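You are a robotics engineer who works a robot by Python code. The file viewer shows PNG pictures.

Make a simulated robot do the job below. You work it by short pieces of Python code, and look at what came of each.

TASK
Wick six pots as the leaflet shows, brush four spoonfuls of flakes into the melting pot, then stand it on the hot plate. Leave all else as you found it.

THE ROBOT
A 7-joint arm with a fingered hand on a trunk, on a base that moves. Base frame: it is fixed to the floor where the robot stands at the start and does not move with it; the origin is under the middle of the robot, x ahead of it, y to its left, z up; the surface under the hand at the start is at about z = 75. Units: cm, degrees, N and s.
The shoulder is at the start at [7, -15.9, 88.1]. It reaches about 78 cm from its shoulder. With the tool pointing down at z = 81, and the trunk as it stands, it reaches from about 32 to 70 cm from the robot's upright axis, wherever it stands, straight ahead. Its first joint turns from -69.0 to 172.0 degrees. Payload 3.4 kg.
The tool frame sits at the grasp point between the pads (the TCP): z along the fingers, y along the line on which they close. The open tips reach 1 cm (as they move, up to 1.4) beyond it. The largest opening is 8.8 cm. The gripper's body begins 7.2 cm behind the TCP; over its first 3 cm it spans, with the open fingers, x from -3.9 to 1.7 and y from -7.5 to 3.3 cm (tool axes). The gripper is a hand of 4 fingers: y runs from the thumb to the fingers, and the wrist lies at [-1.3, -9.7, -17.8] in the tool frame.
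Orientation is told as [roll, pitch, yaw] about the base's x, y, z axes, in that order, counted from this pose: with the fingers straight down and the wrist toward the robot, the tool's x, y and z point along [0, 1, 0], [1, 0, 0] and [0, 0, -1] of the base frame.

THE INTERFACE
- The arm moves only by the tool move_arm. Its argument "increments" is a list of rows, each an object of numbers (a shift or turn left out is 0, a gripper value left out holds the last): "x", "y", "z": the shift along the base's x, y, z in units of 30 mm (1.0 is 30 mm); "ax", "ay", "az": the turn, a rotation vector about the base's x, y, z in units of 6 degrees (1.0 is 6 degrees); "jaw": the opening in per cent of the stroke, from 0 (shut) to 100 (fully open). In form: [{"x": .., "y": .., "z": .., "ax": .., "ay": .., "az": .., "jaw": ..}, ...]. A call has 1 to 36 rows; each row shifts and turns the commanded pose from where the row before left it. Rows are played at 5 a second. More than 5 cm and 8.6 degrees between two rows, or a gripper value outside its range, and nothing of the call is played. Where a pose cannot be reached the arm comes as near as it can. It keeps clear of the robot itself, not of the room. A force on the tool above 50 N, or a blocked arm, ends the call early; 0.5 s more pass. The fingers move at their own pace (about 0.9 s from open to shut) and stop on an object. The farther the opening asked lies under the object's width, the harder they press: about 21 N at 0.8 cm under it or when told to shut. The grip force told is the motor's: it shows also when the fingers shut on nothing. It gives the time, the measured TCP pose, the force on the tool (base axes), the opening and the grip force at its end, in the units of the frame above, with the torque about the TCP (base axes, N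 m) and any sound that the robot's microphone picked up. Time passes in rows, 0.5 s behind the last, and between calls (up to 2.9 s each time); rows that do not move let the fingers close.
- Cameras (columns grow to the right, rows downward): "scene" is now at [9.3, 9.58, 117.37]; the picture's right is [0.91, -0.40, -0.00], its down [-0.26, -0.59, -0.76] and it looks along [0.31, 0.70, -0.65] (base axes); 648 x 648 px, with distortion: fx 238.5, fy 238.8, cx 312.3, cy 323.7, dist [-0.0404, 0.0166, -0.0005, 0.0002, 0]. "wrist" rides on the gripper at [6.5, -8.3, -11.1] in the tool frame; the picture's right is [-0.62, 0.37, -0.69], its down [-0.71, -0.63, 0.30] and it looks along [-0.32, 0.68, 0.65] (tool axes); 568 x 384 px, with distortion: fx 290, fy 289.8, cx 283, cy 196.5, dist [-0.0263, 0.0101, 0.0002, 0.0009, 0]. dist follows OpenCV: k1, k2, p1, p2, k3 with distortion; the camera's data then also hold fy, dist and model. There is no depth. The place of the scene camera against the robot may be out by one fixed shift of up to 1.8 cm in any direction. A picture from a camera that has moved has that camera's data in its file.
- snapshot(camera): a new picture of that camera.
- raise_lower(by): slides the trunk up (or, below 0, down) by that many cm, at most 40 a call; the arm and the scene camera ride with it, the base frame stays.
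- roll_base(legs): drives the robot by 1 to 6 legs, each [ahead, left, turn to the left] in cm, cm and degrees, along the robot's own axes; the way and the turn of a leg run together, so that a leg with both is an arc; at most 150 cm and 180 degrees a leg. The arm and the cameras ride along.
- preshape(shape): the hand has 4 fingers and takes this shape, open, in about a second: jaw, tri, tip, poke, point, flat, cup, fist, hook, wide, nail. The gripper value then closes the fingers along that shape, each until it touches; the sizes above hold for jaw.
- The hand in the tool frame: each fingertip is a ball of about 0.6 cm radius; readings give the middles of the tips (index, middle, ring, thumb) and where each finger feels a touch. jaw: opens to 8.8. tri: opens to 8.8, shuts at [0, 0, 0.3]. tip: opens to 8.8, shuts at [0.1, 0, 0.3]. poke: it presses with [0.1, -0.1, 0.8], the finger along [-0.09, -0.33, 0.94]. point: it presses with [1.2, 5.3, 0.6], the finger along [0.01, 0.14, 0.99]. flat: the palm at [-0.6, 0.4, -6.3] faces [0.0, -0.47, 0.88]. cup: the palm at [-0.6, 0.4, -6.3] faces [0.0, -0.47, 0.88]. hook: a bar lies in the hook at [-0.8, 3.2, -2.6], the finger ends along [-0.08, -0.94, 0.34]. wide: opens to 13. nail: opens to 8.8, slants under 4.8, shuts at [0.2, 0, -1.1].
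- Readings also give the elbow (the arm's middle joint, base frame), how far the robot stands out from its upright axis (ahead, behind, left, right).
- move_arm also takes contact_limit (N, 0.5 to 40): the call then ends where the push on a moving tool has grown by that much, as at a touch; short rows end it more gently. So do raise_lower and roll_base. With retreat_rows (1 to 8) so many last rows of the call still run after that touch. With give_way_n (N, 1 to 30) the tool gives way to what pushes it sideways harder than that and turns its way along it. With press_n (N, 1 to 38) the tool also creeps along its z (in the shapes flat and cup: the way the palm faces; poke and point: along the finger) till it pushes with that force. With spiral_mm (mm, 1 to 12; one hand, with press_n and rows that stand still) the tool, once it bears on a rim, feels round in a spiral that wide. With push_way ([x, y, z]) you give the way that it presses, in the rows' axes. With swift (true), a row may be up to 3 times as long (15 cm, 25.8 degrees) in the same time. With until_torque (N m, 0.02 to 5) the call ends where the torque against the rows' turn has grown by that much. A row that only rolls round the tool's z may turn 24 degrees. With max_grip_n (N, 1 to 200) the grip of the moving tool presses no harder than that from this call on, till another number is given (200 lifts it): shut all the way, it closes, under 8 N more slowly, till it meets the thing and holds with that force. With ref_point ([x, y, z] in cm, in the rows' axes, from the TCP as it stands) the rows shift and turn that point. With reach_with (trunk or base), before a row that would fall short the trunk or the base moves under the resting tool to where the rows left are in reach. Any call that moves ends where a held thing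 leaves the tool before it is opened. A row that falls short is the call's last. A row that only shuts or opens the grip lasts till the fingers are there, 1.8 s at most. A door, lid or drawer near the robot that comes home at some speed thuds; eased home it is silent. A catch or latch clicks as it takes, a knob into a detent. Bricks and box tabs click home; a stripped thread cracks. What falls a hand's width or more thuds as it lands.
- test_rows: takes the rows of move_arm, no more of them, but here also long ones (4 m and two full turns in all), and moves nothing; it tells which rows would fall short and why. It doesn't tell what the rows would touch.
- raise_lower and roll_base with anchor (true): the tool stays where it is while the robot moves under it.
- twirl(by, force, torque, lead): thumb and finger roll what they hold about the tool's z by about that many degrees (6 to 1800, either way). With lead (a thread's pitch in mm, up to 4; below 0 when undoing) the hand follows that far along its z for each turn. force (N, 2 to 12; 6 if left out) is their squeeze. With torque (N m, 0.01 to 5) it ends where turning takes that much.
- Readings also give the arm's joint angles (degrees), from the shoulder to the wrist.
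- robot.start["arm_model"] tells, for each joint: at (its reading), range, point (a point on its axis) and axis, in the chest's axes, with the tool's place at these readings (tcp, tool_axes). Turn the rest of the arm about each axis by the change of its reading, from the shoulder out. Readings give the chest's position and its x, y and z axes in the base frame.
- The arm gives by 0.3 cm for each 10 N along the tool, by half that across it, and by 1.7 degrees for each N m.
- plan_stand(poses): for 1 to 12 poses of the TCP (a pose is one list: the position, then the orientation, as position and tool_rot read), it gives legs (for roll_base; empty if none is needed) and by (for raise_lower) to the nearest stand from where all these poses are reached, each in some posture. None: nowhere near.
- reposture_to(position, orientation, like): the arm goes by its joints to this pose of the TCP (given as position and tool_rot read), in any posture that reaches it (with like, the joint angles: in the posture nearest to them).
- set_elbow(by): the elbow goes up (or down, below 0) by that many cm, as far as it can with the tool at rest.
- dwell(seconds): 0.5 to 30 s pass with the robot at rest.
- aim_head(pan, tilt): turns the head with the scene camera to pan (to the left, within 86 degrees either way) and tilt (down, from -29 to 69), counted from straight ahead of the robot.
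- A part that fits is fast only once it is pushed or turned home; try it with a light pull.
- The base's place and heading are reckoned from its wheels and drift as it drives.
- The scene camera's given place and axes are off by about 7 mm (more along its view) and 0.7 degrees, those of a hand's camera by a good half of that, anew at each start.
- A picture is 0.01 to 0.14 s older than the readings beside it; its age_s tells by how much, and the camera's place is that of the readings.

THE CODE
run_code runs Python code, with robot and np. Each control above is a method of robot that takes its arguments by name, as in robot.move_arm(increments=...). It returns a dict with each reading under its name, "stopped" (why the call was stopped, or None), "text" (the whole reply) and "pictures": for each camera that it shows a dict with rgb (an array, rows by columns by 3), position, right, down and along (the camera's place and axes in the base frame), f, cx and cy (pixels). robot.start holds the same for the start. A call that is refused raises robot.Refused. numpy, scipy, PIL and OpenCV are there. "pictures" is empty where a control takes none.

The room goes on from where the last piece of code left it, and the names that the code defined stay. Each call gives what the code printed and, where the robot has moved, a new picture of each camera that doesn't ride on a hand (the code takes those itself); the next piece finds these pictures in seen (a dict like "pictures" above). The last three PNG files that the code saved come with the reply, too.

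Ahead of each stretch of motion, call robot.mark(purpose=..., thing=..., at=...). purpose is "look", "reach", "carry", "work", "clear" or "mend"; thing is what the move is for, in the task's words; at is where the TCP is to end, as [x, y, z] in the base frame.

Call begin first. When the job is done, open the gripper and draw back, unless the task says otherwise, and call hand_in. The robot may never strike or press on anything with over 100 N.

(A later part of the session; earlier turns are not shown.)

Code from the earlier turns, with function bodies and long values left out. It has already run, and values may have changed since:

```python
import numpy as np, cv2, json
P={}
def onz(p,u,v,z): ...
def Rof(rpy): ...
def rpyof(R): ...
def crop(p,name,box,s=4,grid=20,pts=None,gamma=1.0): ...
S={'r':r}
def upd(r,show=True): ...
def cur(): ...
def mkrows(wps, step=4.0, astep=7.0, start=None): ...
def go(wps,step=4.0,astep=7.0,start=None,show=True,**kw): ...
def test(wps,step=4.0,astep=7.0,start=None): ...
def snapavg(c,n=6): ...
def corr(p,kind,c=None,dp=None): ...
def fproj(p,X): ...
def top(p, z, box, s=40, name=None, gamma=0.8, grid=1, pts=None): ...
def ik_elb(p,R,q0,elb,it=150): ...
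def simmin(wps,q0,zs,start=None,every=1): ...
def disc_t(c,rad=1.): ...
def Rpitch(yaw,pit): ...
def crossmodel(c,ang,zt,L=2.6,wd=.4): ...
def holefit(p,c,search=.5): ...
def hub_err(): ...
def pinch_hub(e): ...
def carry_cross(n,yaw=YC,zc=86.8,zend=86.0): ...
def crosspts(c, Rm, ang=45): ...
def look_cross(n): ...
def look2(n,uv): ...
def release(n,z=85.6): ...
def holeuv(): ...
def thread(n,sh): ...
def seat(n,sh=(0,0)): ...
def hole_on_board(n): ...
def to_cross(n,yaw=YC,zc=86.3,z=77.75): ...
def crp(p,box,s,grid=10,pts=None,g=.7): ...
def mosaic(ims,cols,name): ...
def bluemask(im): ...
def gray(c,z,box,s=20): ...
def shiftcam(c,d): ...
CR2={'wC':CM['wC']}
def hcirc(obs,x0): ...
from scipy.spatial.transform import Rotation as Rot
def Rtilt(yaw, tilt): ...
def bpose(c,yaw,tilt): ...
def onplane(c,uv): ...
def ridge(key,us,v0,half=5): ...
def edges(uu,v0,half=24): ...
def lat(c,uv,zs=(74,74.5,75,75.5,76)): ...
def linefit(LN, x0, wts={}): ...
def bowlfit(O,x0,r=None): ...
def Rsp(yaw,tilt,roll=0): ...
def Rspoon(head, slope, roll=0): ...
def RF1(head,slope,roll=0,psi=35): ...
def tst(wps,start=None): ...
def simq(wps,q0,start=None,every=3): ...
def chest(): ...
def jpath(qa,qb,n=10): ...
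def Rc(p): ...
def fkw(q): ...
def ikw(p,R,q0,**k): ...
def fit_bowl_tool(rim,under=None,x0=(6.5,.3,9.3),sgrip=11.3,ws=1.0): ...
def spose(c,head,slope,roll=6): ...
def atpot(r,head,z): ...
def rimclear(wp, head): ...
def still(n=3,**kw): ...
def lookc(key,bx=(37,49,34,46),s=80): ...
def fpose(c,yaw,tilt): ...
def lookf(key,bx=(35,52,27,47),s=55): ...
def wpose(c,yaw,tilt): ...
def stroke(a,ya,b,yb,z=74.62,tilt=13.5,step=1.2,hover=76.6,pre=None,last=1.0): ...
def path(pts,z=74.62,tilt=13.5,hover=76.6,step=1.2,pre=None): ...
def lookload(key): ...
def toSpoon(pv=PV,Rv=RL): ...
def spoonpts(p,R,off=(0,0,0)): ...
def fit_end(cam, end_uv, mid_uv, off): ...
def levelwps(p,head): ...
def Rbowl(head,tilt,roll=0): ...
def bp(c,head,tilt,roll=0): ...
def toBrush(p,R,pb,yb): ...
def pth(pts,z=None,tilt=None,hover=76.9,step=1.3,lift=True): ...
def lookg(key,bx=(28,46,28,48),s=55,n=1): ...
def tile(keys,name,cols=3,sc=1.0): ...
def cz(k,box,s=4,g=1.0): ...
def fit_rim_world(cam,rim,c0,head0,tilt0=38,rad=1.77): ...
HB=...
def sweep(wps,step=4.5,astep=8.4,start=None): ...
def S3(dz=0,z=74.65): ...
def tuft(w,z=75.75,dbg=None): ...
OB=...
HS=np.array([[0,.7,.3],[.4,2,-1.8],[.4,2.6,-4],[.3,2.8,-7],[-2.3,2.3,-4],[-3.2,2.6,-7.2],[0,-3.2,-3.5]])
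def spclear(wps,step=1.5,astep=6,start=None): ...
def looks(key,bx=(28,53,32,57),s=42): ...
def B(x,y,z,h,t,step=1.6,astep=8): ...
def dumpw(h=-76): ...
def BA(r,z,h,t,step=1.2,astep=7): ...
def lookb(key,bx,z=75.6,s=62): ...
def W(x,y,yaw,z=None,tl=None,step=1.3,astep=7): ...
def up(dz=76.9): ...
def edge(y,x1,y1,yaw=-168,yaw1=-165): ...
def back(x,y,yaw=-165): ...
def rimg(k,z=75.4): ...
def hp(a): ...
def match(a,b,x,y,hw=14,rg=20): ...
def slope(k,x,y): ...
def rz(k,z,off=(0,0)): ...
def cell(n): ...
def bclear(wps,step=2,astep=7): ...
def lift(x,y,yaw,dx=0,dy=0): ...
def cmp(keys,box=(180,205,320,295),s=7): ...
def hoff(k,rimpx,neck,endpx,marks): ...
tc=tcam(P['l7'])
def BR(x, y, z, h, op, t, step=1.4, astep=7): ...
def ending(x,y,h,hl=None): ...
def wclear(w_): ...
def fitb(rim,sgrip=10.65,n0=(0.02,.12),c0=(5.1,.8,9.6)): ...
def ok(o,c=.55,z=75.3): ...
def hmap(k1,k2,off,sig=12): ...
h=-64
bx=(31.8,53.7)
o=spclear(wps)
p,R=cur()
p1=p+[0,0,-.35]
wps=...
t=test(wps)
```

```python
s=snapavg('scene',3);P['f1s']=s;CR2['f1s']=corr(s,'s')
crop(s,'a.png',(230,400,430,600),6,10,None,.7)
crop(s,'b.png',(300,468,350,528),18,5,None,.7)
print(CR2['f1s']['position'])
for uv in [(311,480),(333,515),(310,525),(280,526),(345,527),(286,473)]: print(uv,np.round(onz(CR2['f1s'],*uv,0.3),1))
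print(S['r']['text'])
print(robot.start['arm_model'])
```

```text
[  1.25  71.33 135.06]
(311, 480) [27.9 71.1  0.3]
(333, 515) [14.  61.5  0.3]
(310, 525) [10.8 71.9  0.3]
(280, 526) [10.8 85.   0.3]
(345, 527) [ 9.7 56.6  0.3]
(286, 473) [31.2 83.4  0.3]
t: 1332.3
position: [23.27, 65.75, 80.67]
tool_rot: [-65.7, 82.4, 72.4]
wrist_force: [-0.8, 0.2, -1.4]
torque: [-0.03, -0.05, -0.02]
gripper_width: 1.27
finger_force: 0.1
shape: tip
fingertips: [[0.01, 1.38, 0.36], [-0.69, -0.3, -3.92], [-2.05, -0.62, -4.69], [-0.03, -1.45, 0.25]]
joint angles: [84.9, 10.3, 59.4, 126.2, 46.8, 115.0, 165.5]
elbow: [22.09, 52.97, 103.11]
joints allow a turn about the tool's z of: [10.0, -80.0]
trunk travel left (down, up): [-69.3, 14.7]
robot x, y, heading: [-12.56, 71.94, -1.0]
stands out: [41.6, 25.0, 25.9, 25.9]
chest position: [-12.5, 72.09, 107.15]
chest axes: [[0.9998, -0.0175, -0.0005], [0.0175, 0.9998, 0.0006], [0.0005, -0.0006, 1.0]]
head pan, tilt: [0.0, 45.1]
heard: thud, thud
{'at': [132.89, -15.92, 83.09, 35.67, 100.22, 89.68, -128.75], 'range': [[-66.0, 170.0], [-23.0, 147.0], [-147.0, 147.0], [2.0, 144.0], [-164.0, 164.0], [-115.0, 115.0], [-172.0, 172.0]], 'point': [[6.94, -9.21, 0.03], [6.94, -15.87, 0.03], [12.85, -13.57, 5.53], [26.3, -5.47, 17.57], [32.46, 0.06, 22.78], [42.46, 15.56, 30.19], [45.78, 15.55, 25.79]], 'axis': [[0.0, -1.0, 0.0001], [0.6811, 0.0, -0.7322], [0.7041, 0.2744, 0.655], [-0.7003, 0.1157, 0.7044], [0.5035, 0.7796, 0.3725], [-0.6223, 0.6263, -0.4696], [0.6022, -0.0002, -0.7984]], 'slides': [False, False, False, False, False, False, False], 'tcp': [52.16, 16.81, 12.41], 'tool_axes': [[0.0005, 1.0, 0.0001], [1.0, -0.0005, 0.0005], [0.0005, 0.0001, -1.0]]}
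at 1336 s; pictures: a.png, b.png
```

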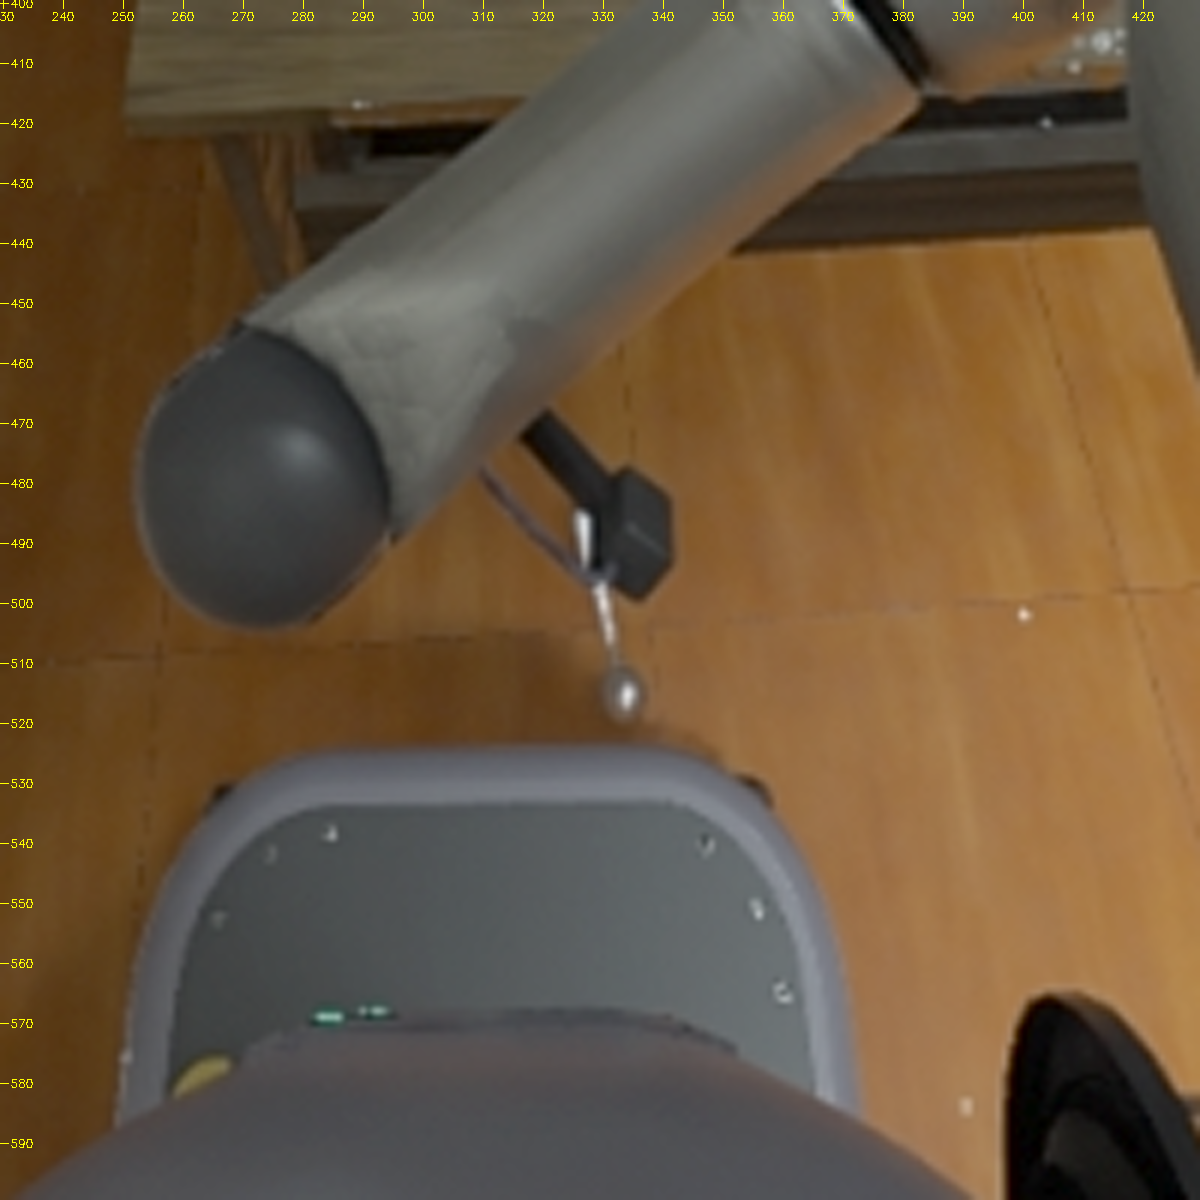

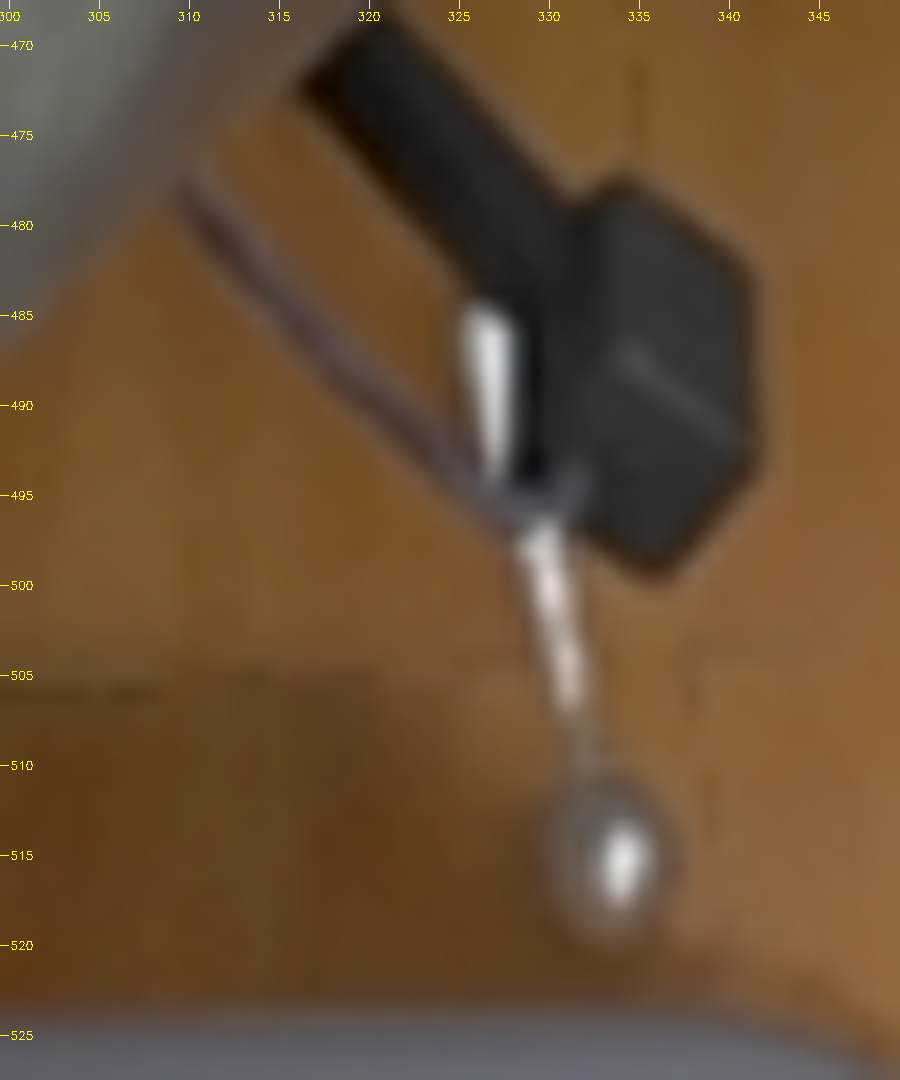

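```python
p,R=cur();Rb=Rof([0,0,-70])
rv=Rot.from_matrix(Rb@R.T).as_rotvec()
if rv[2]<0: rv=rv*(1-2*np.pi/np.linalg.norm(rv))
print(np.degrees(np.linalg.norm(rv)),rv)
R1=Rof([-33,40,100]);rv=Rot.from_matrix(Rb@R1.T).as_rotvec()
if rv[2]<0: rv=rv*(1-2*np.pi/np.linalg.norm(rv))
Rm=lambda f: Rot.from_rotvec(rv*f).as_matrix()@R1
wps=[dict(p=[29,57,87],R=R1,astep=8.4),dict(p=[34,50,88],R=Rm(.5),astep=8.4),dict(p=[35.5,42,84],R=Rm(.88),astep=8.4),dict(p=[35.6,40.8,81],R=Rb,astep=8.4)]
X=sweep(wps);print(len(X),[round(float(np.min(np.linalg.norm(x[:,None]-OB[None],axis=2))),1) for x in X])
t=test(wps,4.5,8.4)
```

```text
164.53659608024878 [-1.22  1.58  2.07]
29 [9.5, 8.3, 7.4, 6.9, 6.9, 7.5, 7.7, 7.9, 8.2, 8.6, 8.9, 9.2, 9.5, 9.5, 9.3, 9.2, 9.0, 8.6, 8.2, 7.8, 7.5, 7.3, 7.3, 7.3, 7.5, 7.9, 8.0, 8.2, 8.6]
29 every row is in reach
fingertips at the last pose, as now bent (base frame): [[36.0, 39.5, 80.7], [34.8, 40.7, 85.1], [33.4, 40.5, 85.8], [35.1, 42.0, 80.8]]
at 1339 s; pictures: scene
```

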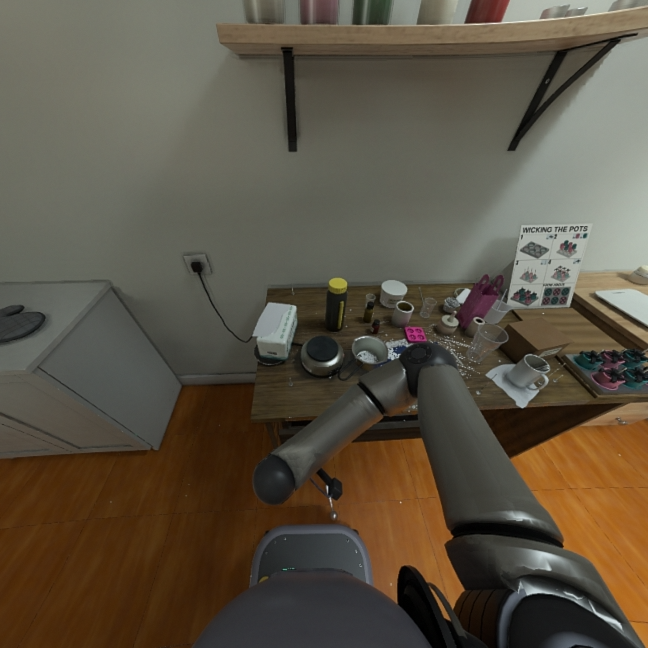

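```python
Rb=Rof([0,0,-62])
rv=Rot.from_matrix(Rb@R1.T).as_rotvec()
if rv[2]<0: rv=rv*(1-2*np.pi/np.linalg.norm(rv))
wps=[dict(p=[29,57,87],R=R1,astep=8.4,jaw=8),dict(p=[34,50,88],R=Rm(.5),astep=8.4,jaw=4),dict(p=[36,42.5,84],R=Rm(.88),astep=8.4),dict(p=[36.6,41.3,79],R=Rb,astep=8.4,step=1.8)]
robot.mark(purpose='mend',thing='mat under the flakes (pull the folds flat)',at=[32.7,48.5,76])
go(wps,4.5,8.4)
lookb('u1',(28,48,30,52),75.2,48)
```

```text
stopped: None | t=1345.9 position=[36.52, 41.34, 78.98] tool_rot=[-0.2, 0.3, -62.1] wrist_force=[-1.0, 0.2, -0.5] torque=[-0.01, -0.02, 0.0] gripper_width=0.51 finger_force=0.0
    joint angles: [103.6, 59.3, 53.9, 106.5, 54.1, 79.1, -62.4]
    elbow: [10.01, 32.72, 109.52]
    joints allow a turn about the tool's z of: [270.0, -70.0]
[37.01 40.71 78.62] [36.07 42.15 78.79]
at 1346 s; pictures: scene, a.png, b.png
```

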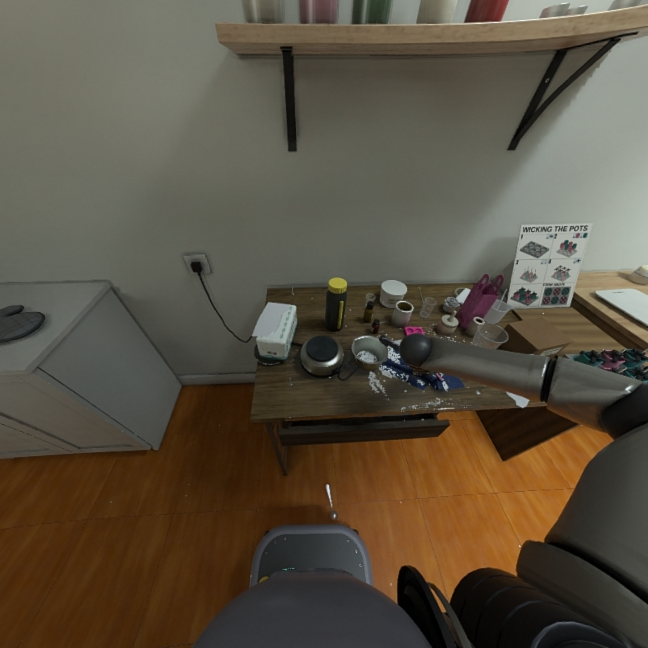

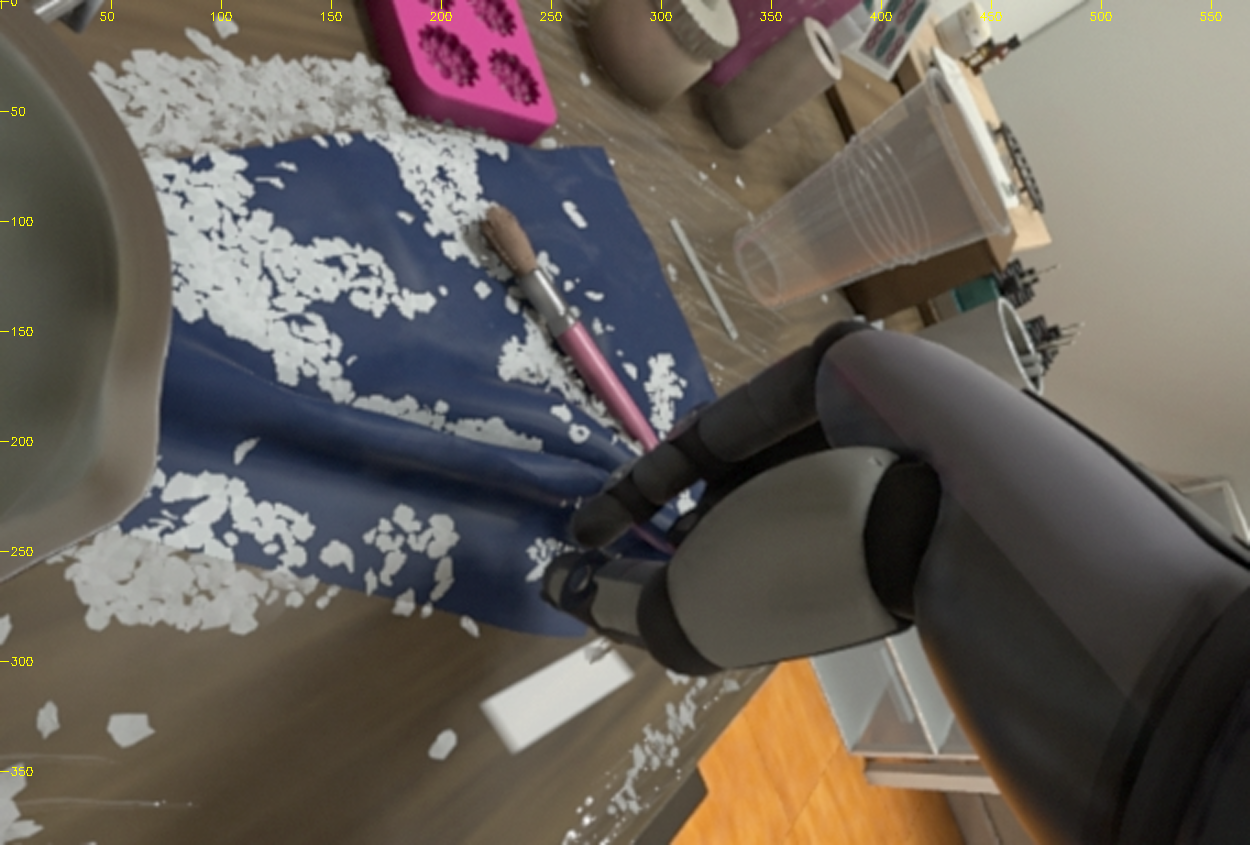

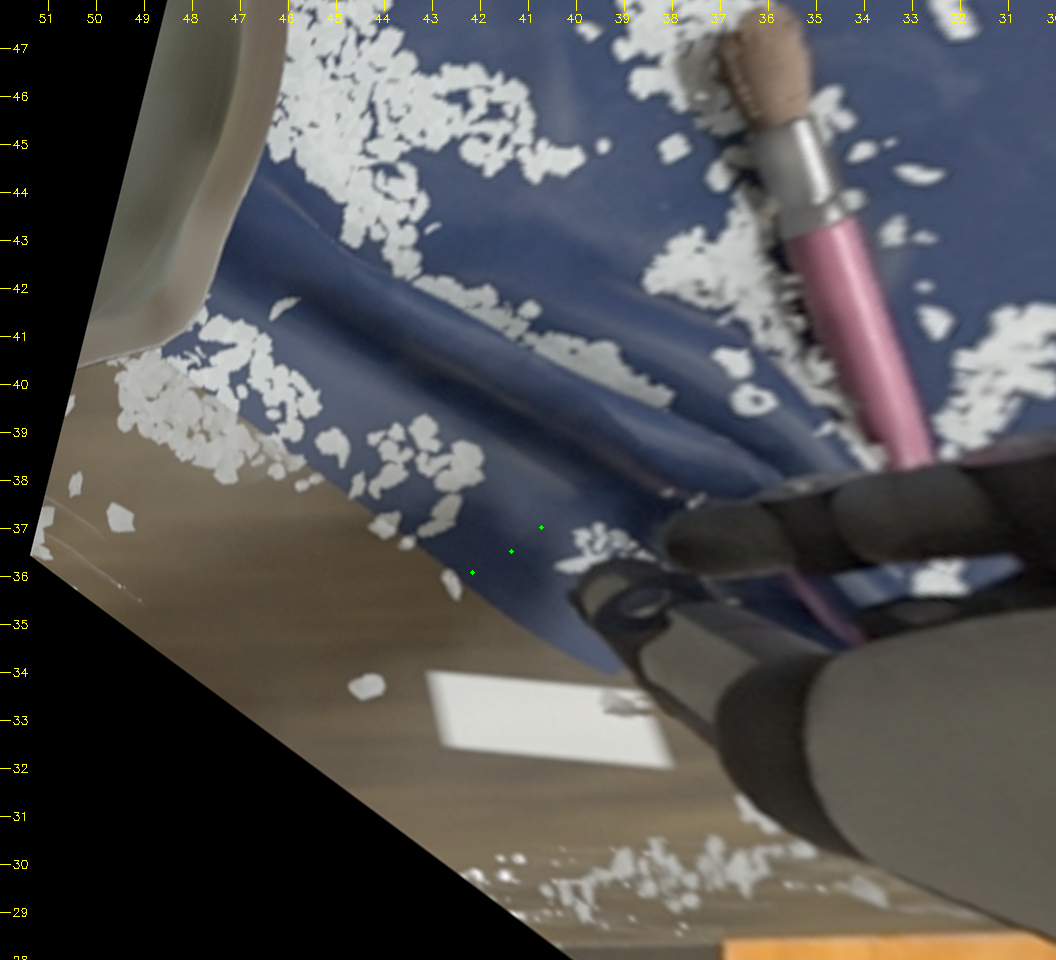

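```python
import inspect
ps=snapavg('scene',6); pw=snapavg('wrist',6)
P['v0s']=ps;P['v0w']=pw
crop(ps,'a.png',(0,0,648,648),1.6,grid=50)
crop(pw,'b.png',(0,0,568,384),2.2,grid=50)
top(corr(ps,'s'),75.1,(24,56,22,62),25,'c.png',grid=2)
```

```text
at 1351 s; pictures: a.png, b.png, c.png
```

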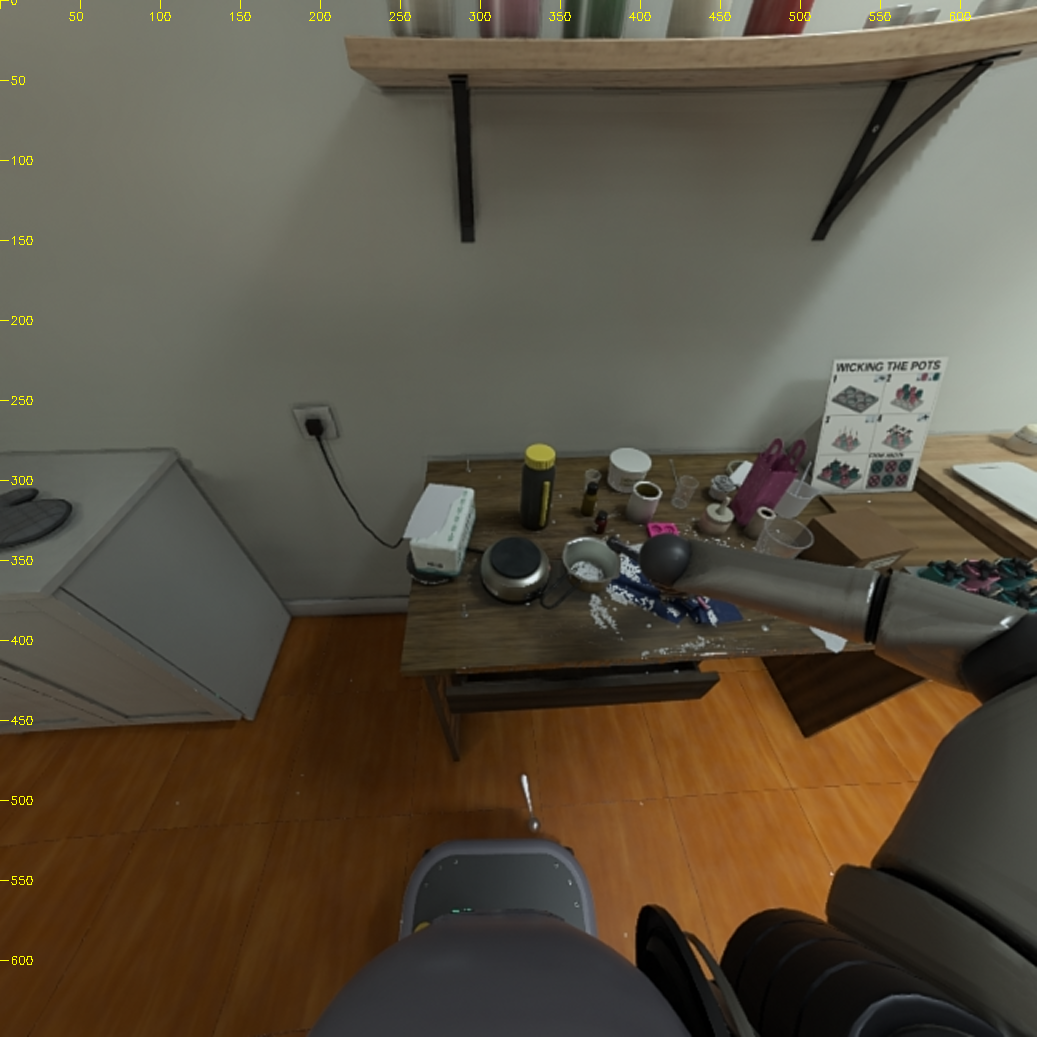

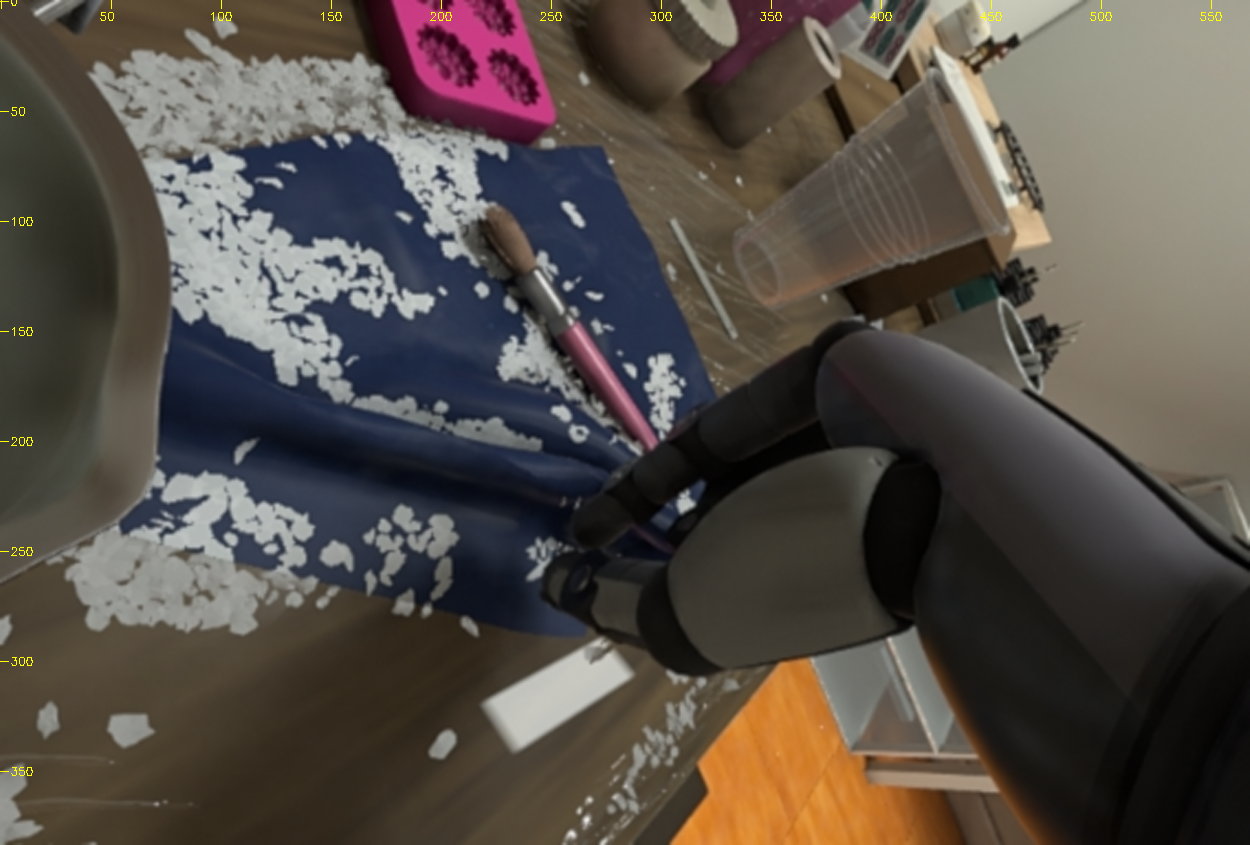

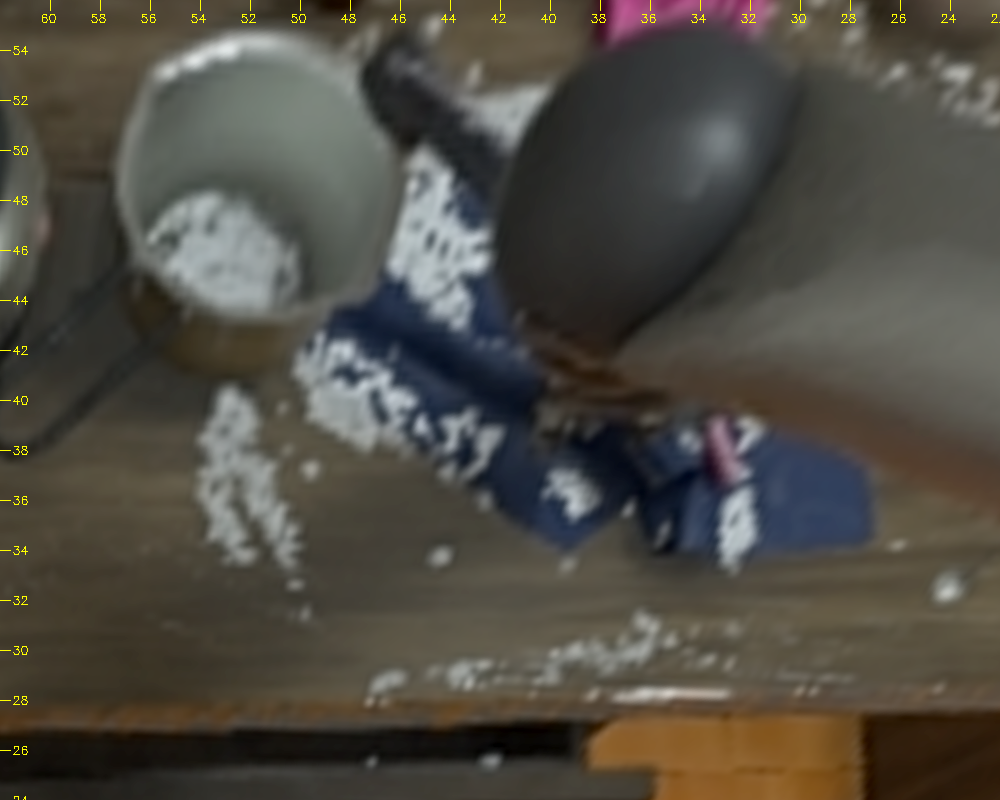

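```python
cw=corr(pw,'w')
p,R=cur()
tips=[p+R@np.array(t) for t in S['r']['fingertips']]
print(np.round(tips,2))
top(cw,75.2,(27,50,30,54),42,'a.png',.7,grid=1,pts=[(36.8,40.9),(tips[0][0],tips[0][1],.6),(tips[3][0],tips[3][1],.6)])
```

```text
[[37.01 40.71 78.62]
 [35.79 41.27 82.9 ]
 [34.44 40.91 83.68]
 [36.07 42.15 78.79]]
at 1351 s; pictures: a.png
```

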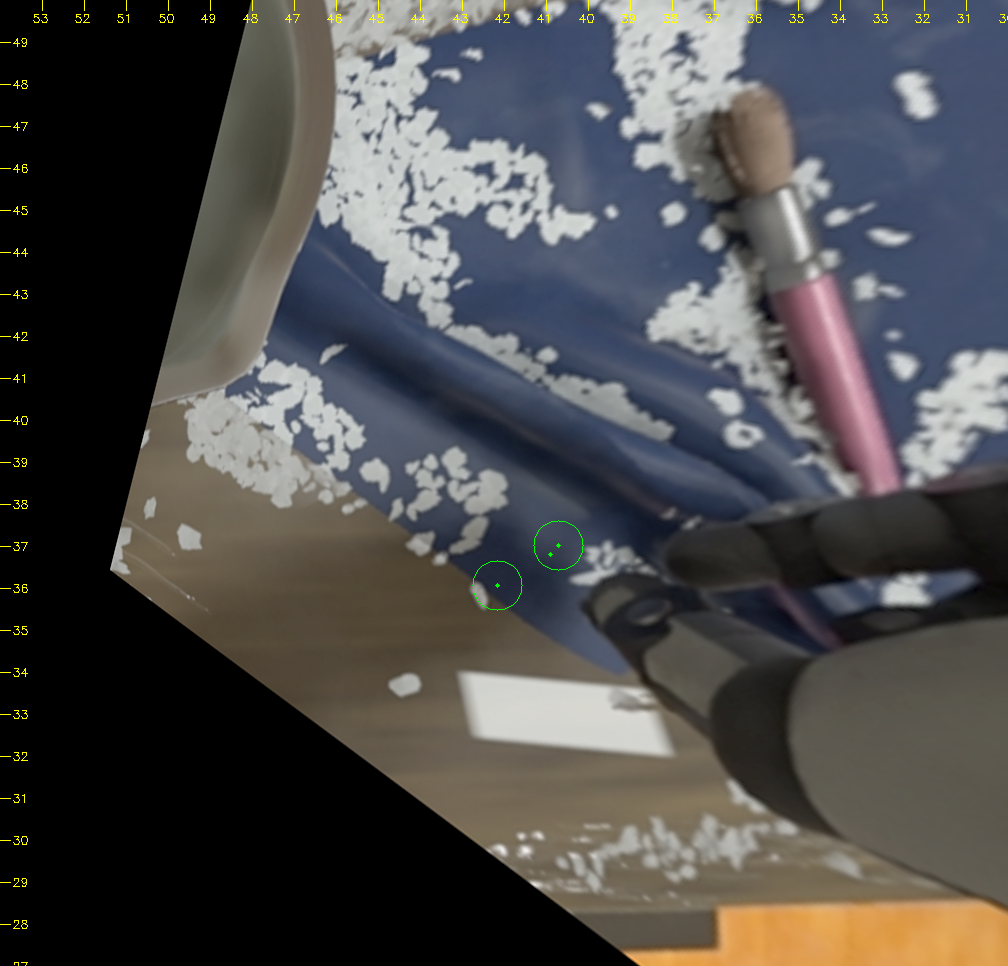

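```python
robot.mark(purpose='mend',thing='the folded mat under the flakes',at=[32.8,47.6,76.0])
r=go([dict(p=[36.8,40.9,76.25],R=Rof([0,0,-62]),step=1.5)],contact_limit=3)
p,R=cur()
rows=[{},{}]+mkrows([dict(p=[34.6,44.0,p[2]],R=Rof([0,0,-75]),step=.6),dict(p=[32.9,47.4,p[2]],R=Rof([0,0,-90]),step=.6)])
t=robot.test_rows(increments=rows);print(len(rows),t['text'])
if 'every row' in t['text']:
    r=upd(robot.move_arm(increments=rows,press_n=2))
pw=snapavg('wrist',2);P['v1']=pw;cw=corr(pw,'w')
crop(pw,'a.png',(0,0,568,384),2.2,grid=50)
top(cw,75.2,(26,52,26,56),34,'b.png',.7,grid=1)
```

```text
stopped: None | t=1353.0 position=[36.88, 40.85, 76.36] tool_rot=[0.0, -0.2, -62.1] wrist_force=[-0.3, 0.3, -0.2] torque=[0.01, 0.01, 0.01] gripper_width=0.51 finger_force=0.0
    joint angles: [100.2, 57.5, 52.3, 103.9, 51.5, 75.8, -59.7]
    elbow: [10.84, 33.61, 108.28]
    joints allow a turn about the tool's z of: [270.0, -70.0]
16 every row is in reach
fingertips at the last pose, as now bent (base frame): [[33.0, 46.6, 76.0], [32.2, 47.7, 80.3], [30.8, 48.0, 81.0], [32.9, 48.3, 76.1]]
stopped: None | t=1357.1 position=[32.75, 47.37, 76.0] tool_rot=[0.2, 0.1, -89.8] wrist_force=[0.4, 0.0, 3.7] torque=[-0.08, -0.01, 0.04] gripper_width=0.08 finger_force=0.2
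    joint angles: [95.9, 46.3, 57.8, 104.4, 67.3, 93.7, -29.1]
    elbow: [14.83, 37.18, 107.71]
    joints allow a turn about the tool's z of: [230.0, -110.0]
at 1358 s; pictures: scene, a.png, b.png
```

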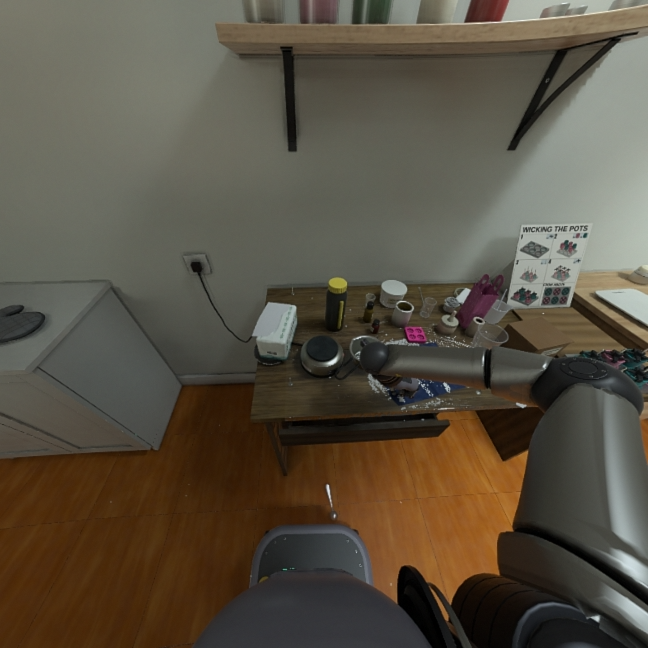

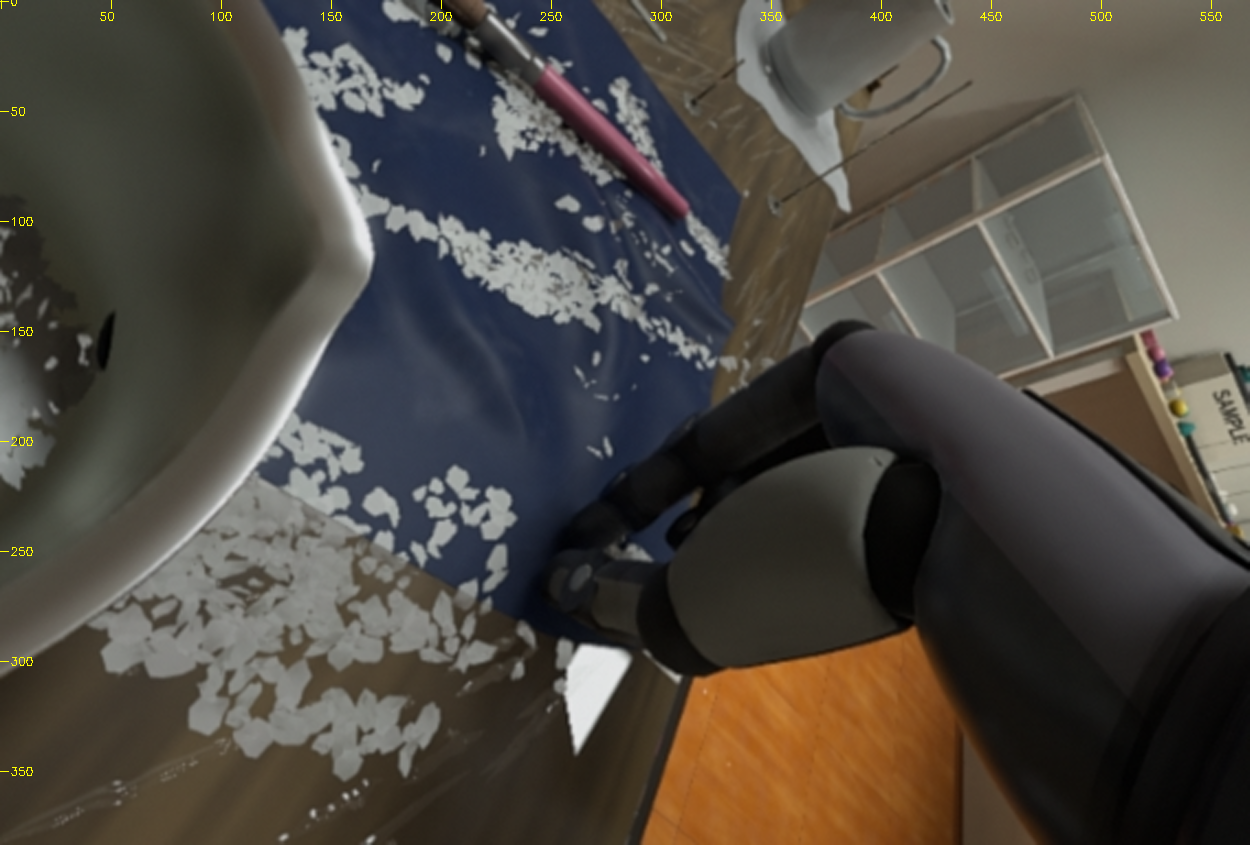

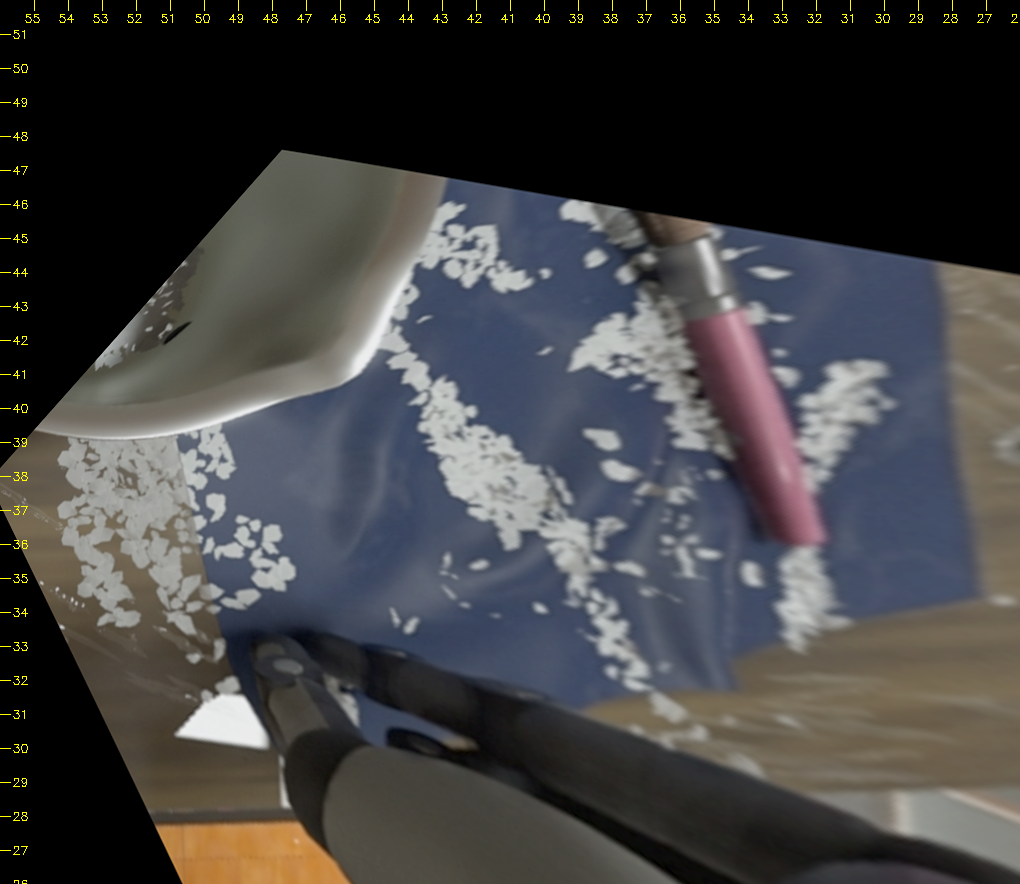

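```python
p,R=cur()
rows=mkrows([dict(p=[33.0,48.6,p[2]],R=Rof([0,0,-90]),step=.45)])
r=upd(robot.move_arm(increments=rows,press_n=2))
pw=snapavg('wrist',2);P['v2']=pw;cw=corr(pw,'w')
crop(pw,'a.png',(0,0,568,384),2.2,grid=50)
top(cw,75.2,(26,52,26,56),34,'b.png',.7,grid=1)
ps=snapavg('scene',4);top(corr(ps,'s'),75.1,(24,56,22,62),25,'c.png',grid=2)
```

```text
stopped: None | t=1361.8 position=[33.09, 48.58, 76.04] tool_rot=[-0.3, -0.4, -90.2] wrist_force=[0.0, -0.7, 2.4] torque=[-0.04, -0.01, 0.0] gripper_width=0.44 finger_force=0.0
    touch: [[0.3, 0.99, 0.93], -, -, -]
    joint angles: [95.3, 43.7, 58.4, 103.1, 68.8, 94.7, -27.9]
    elbow: [15.75, 38.36, 107.48]
    joints allow a turn about the tool's z of: [230.0, -120.0]
at 1365 s; pictures: scene, a.png, b.png, c.png
```

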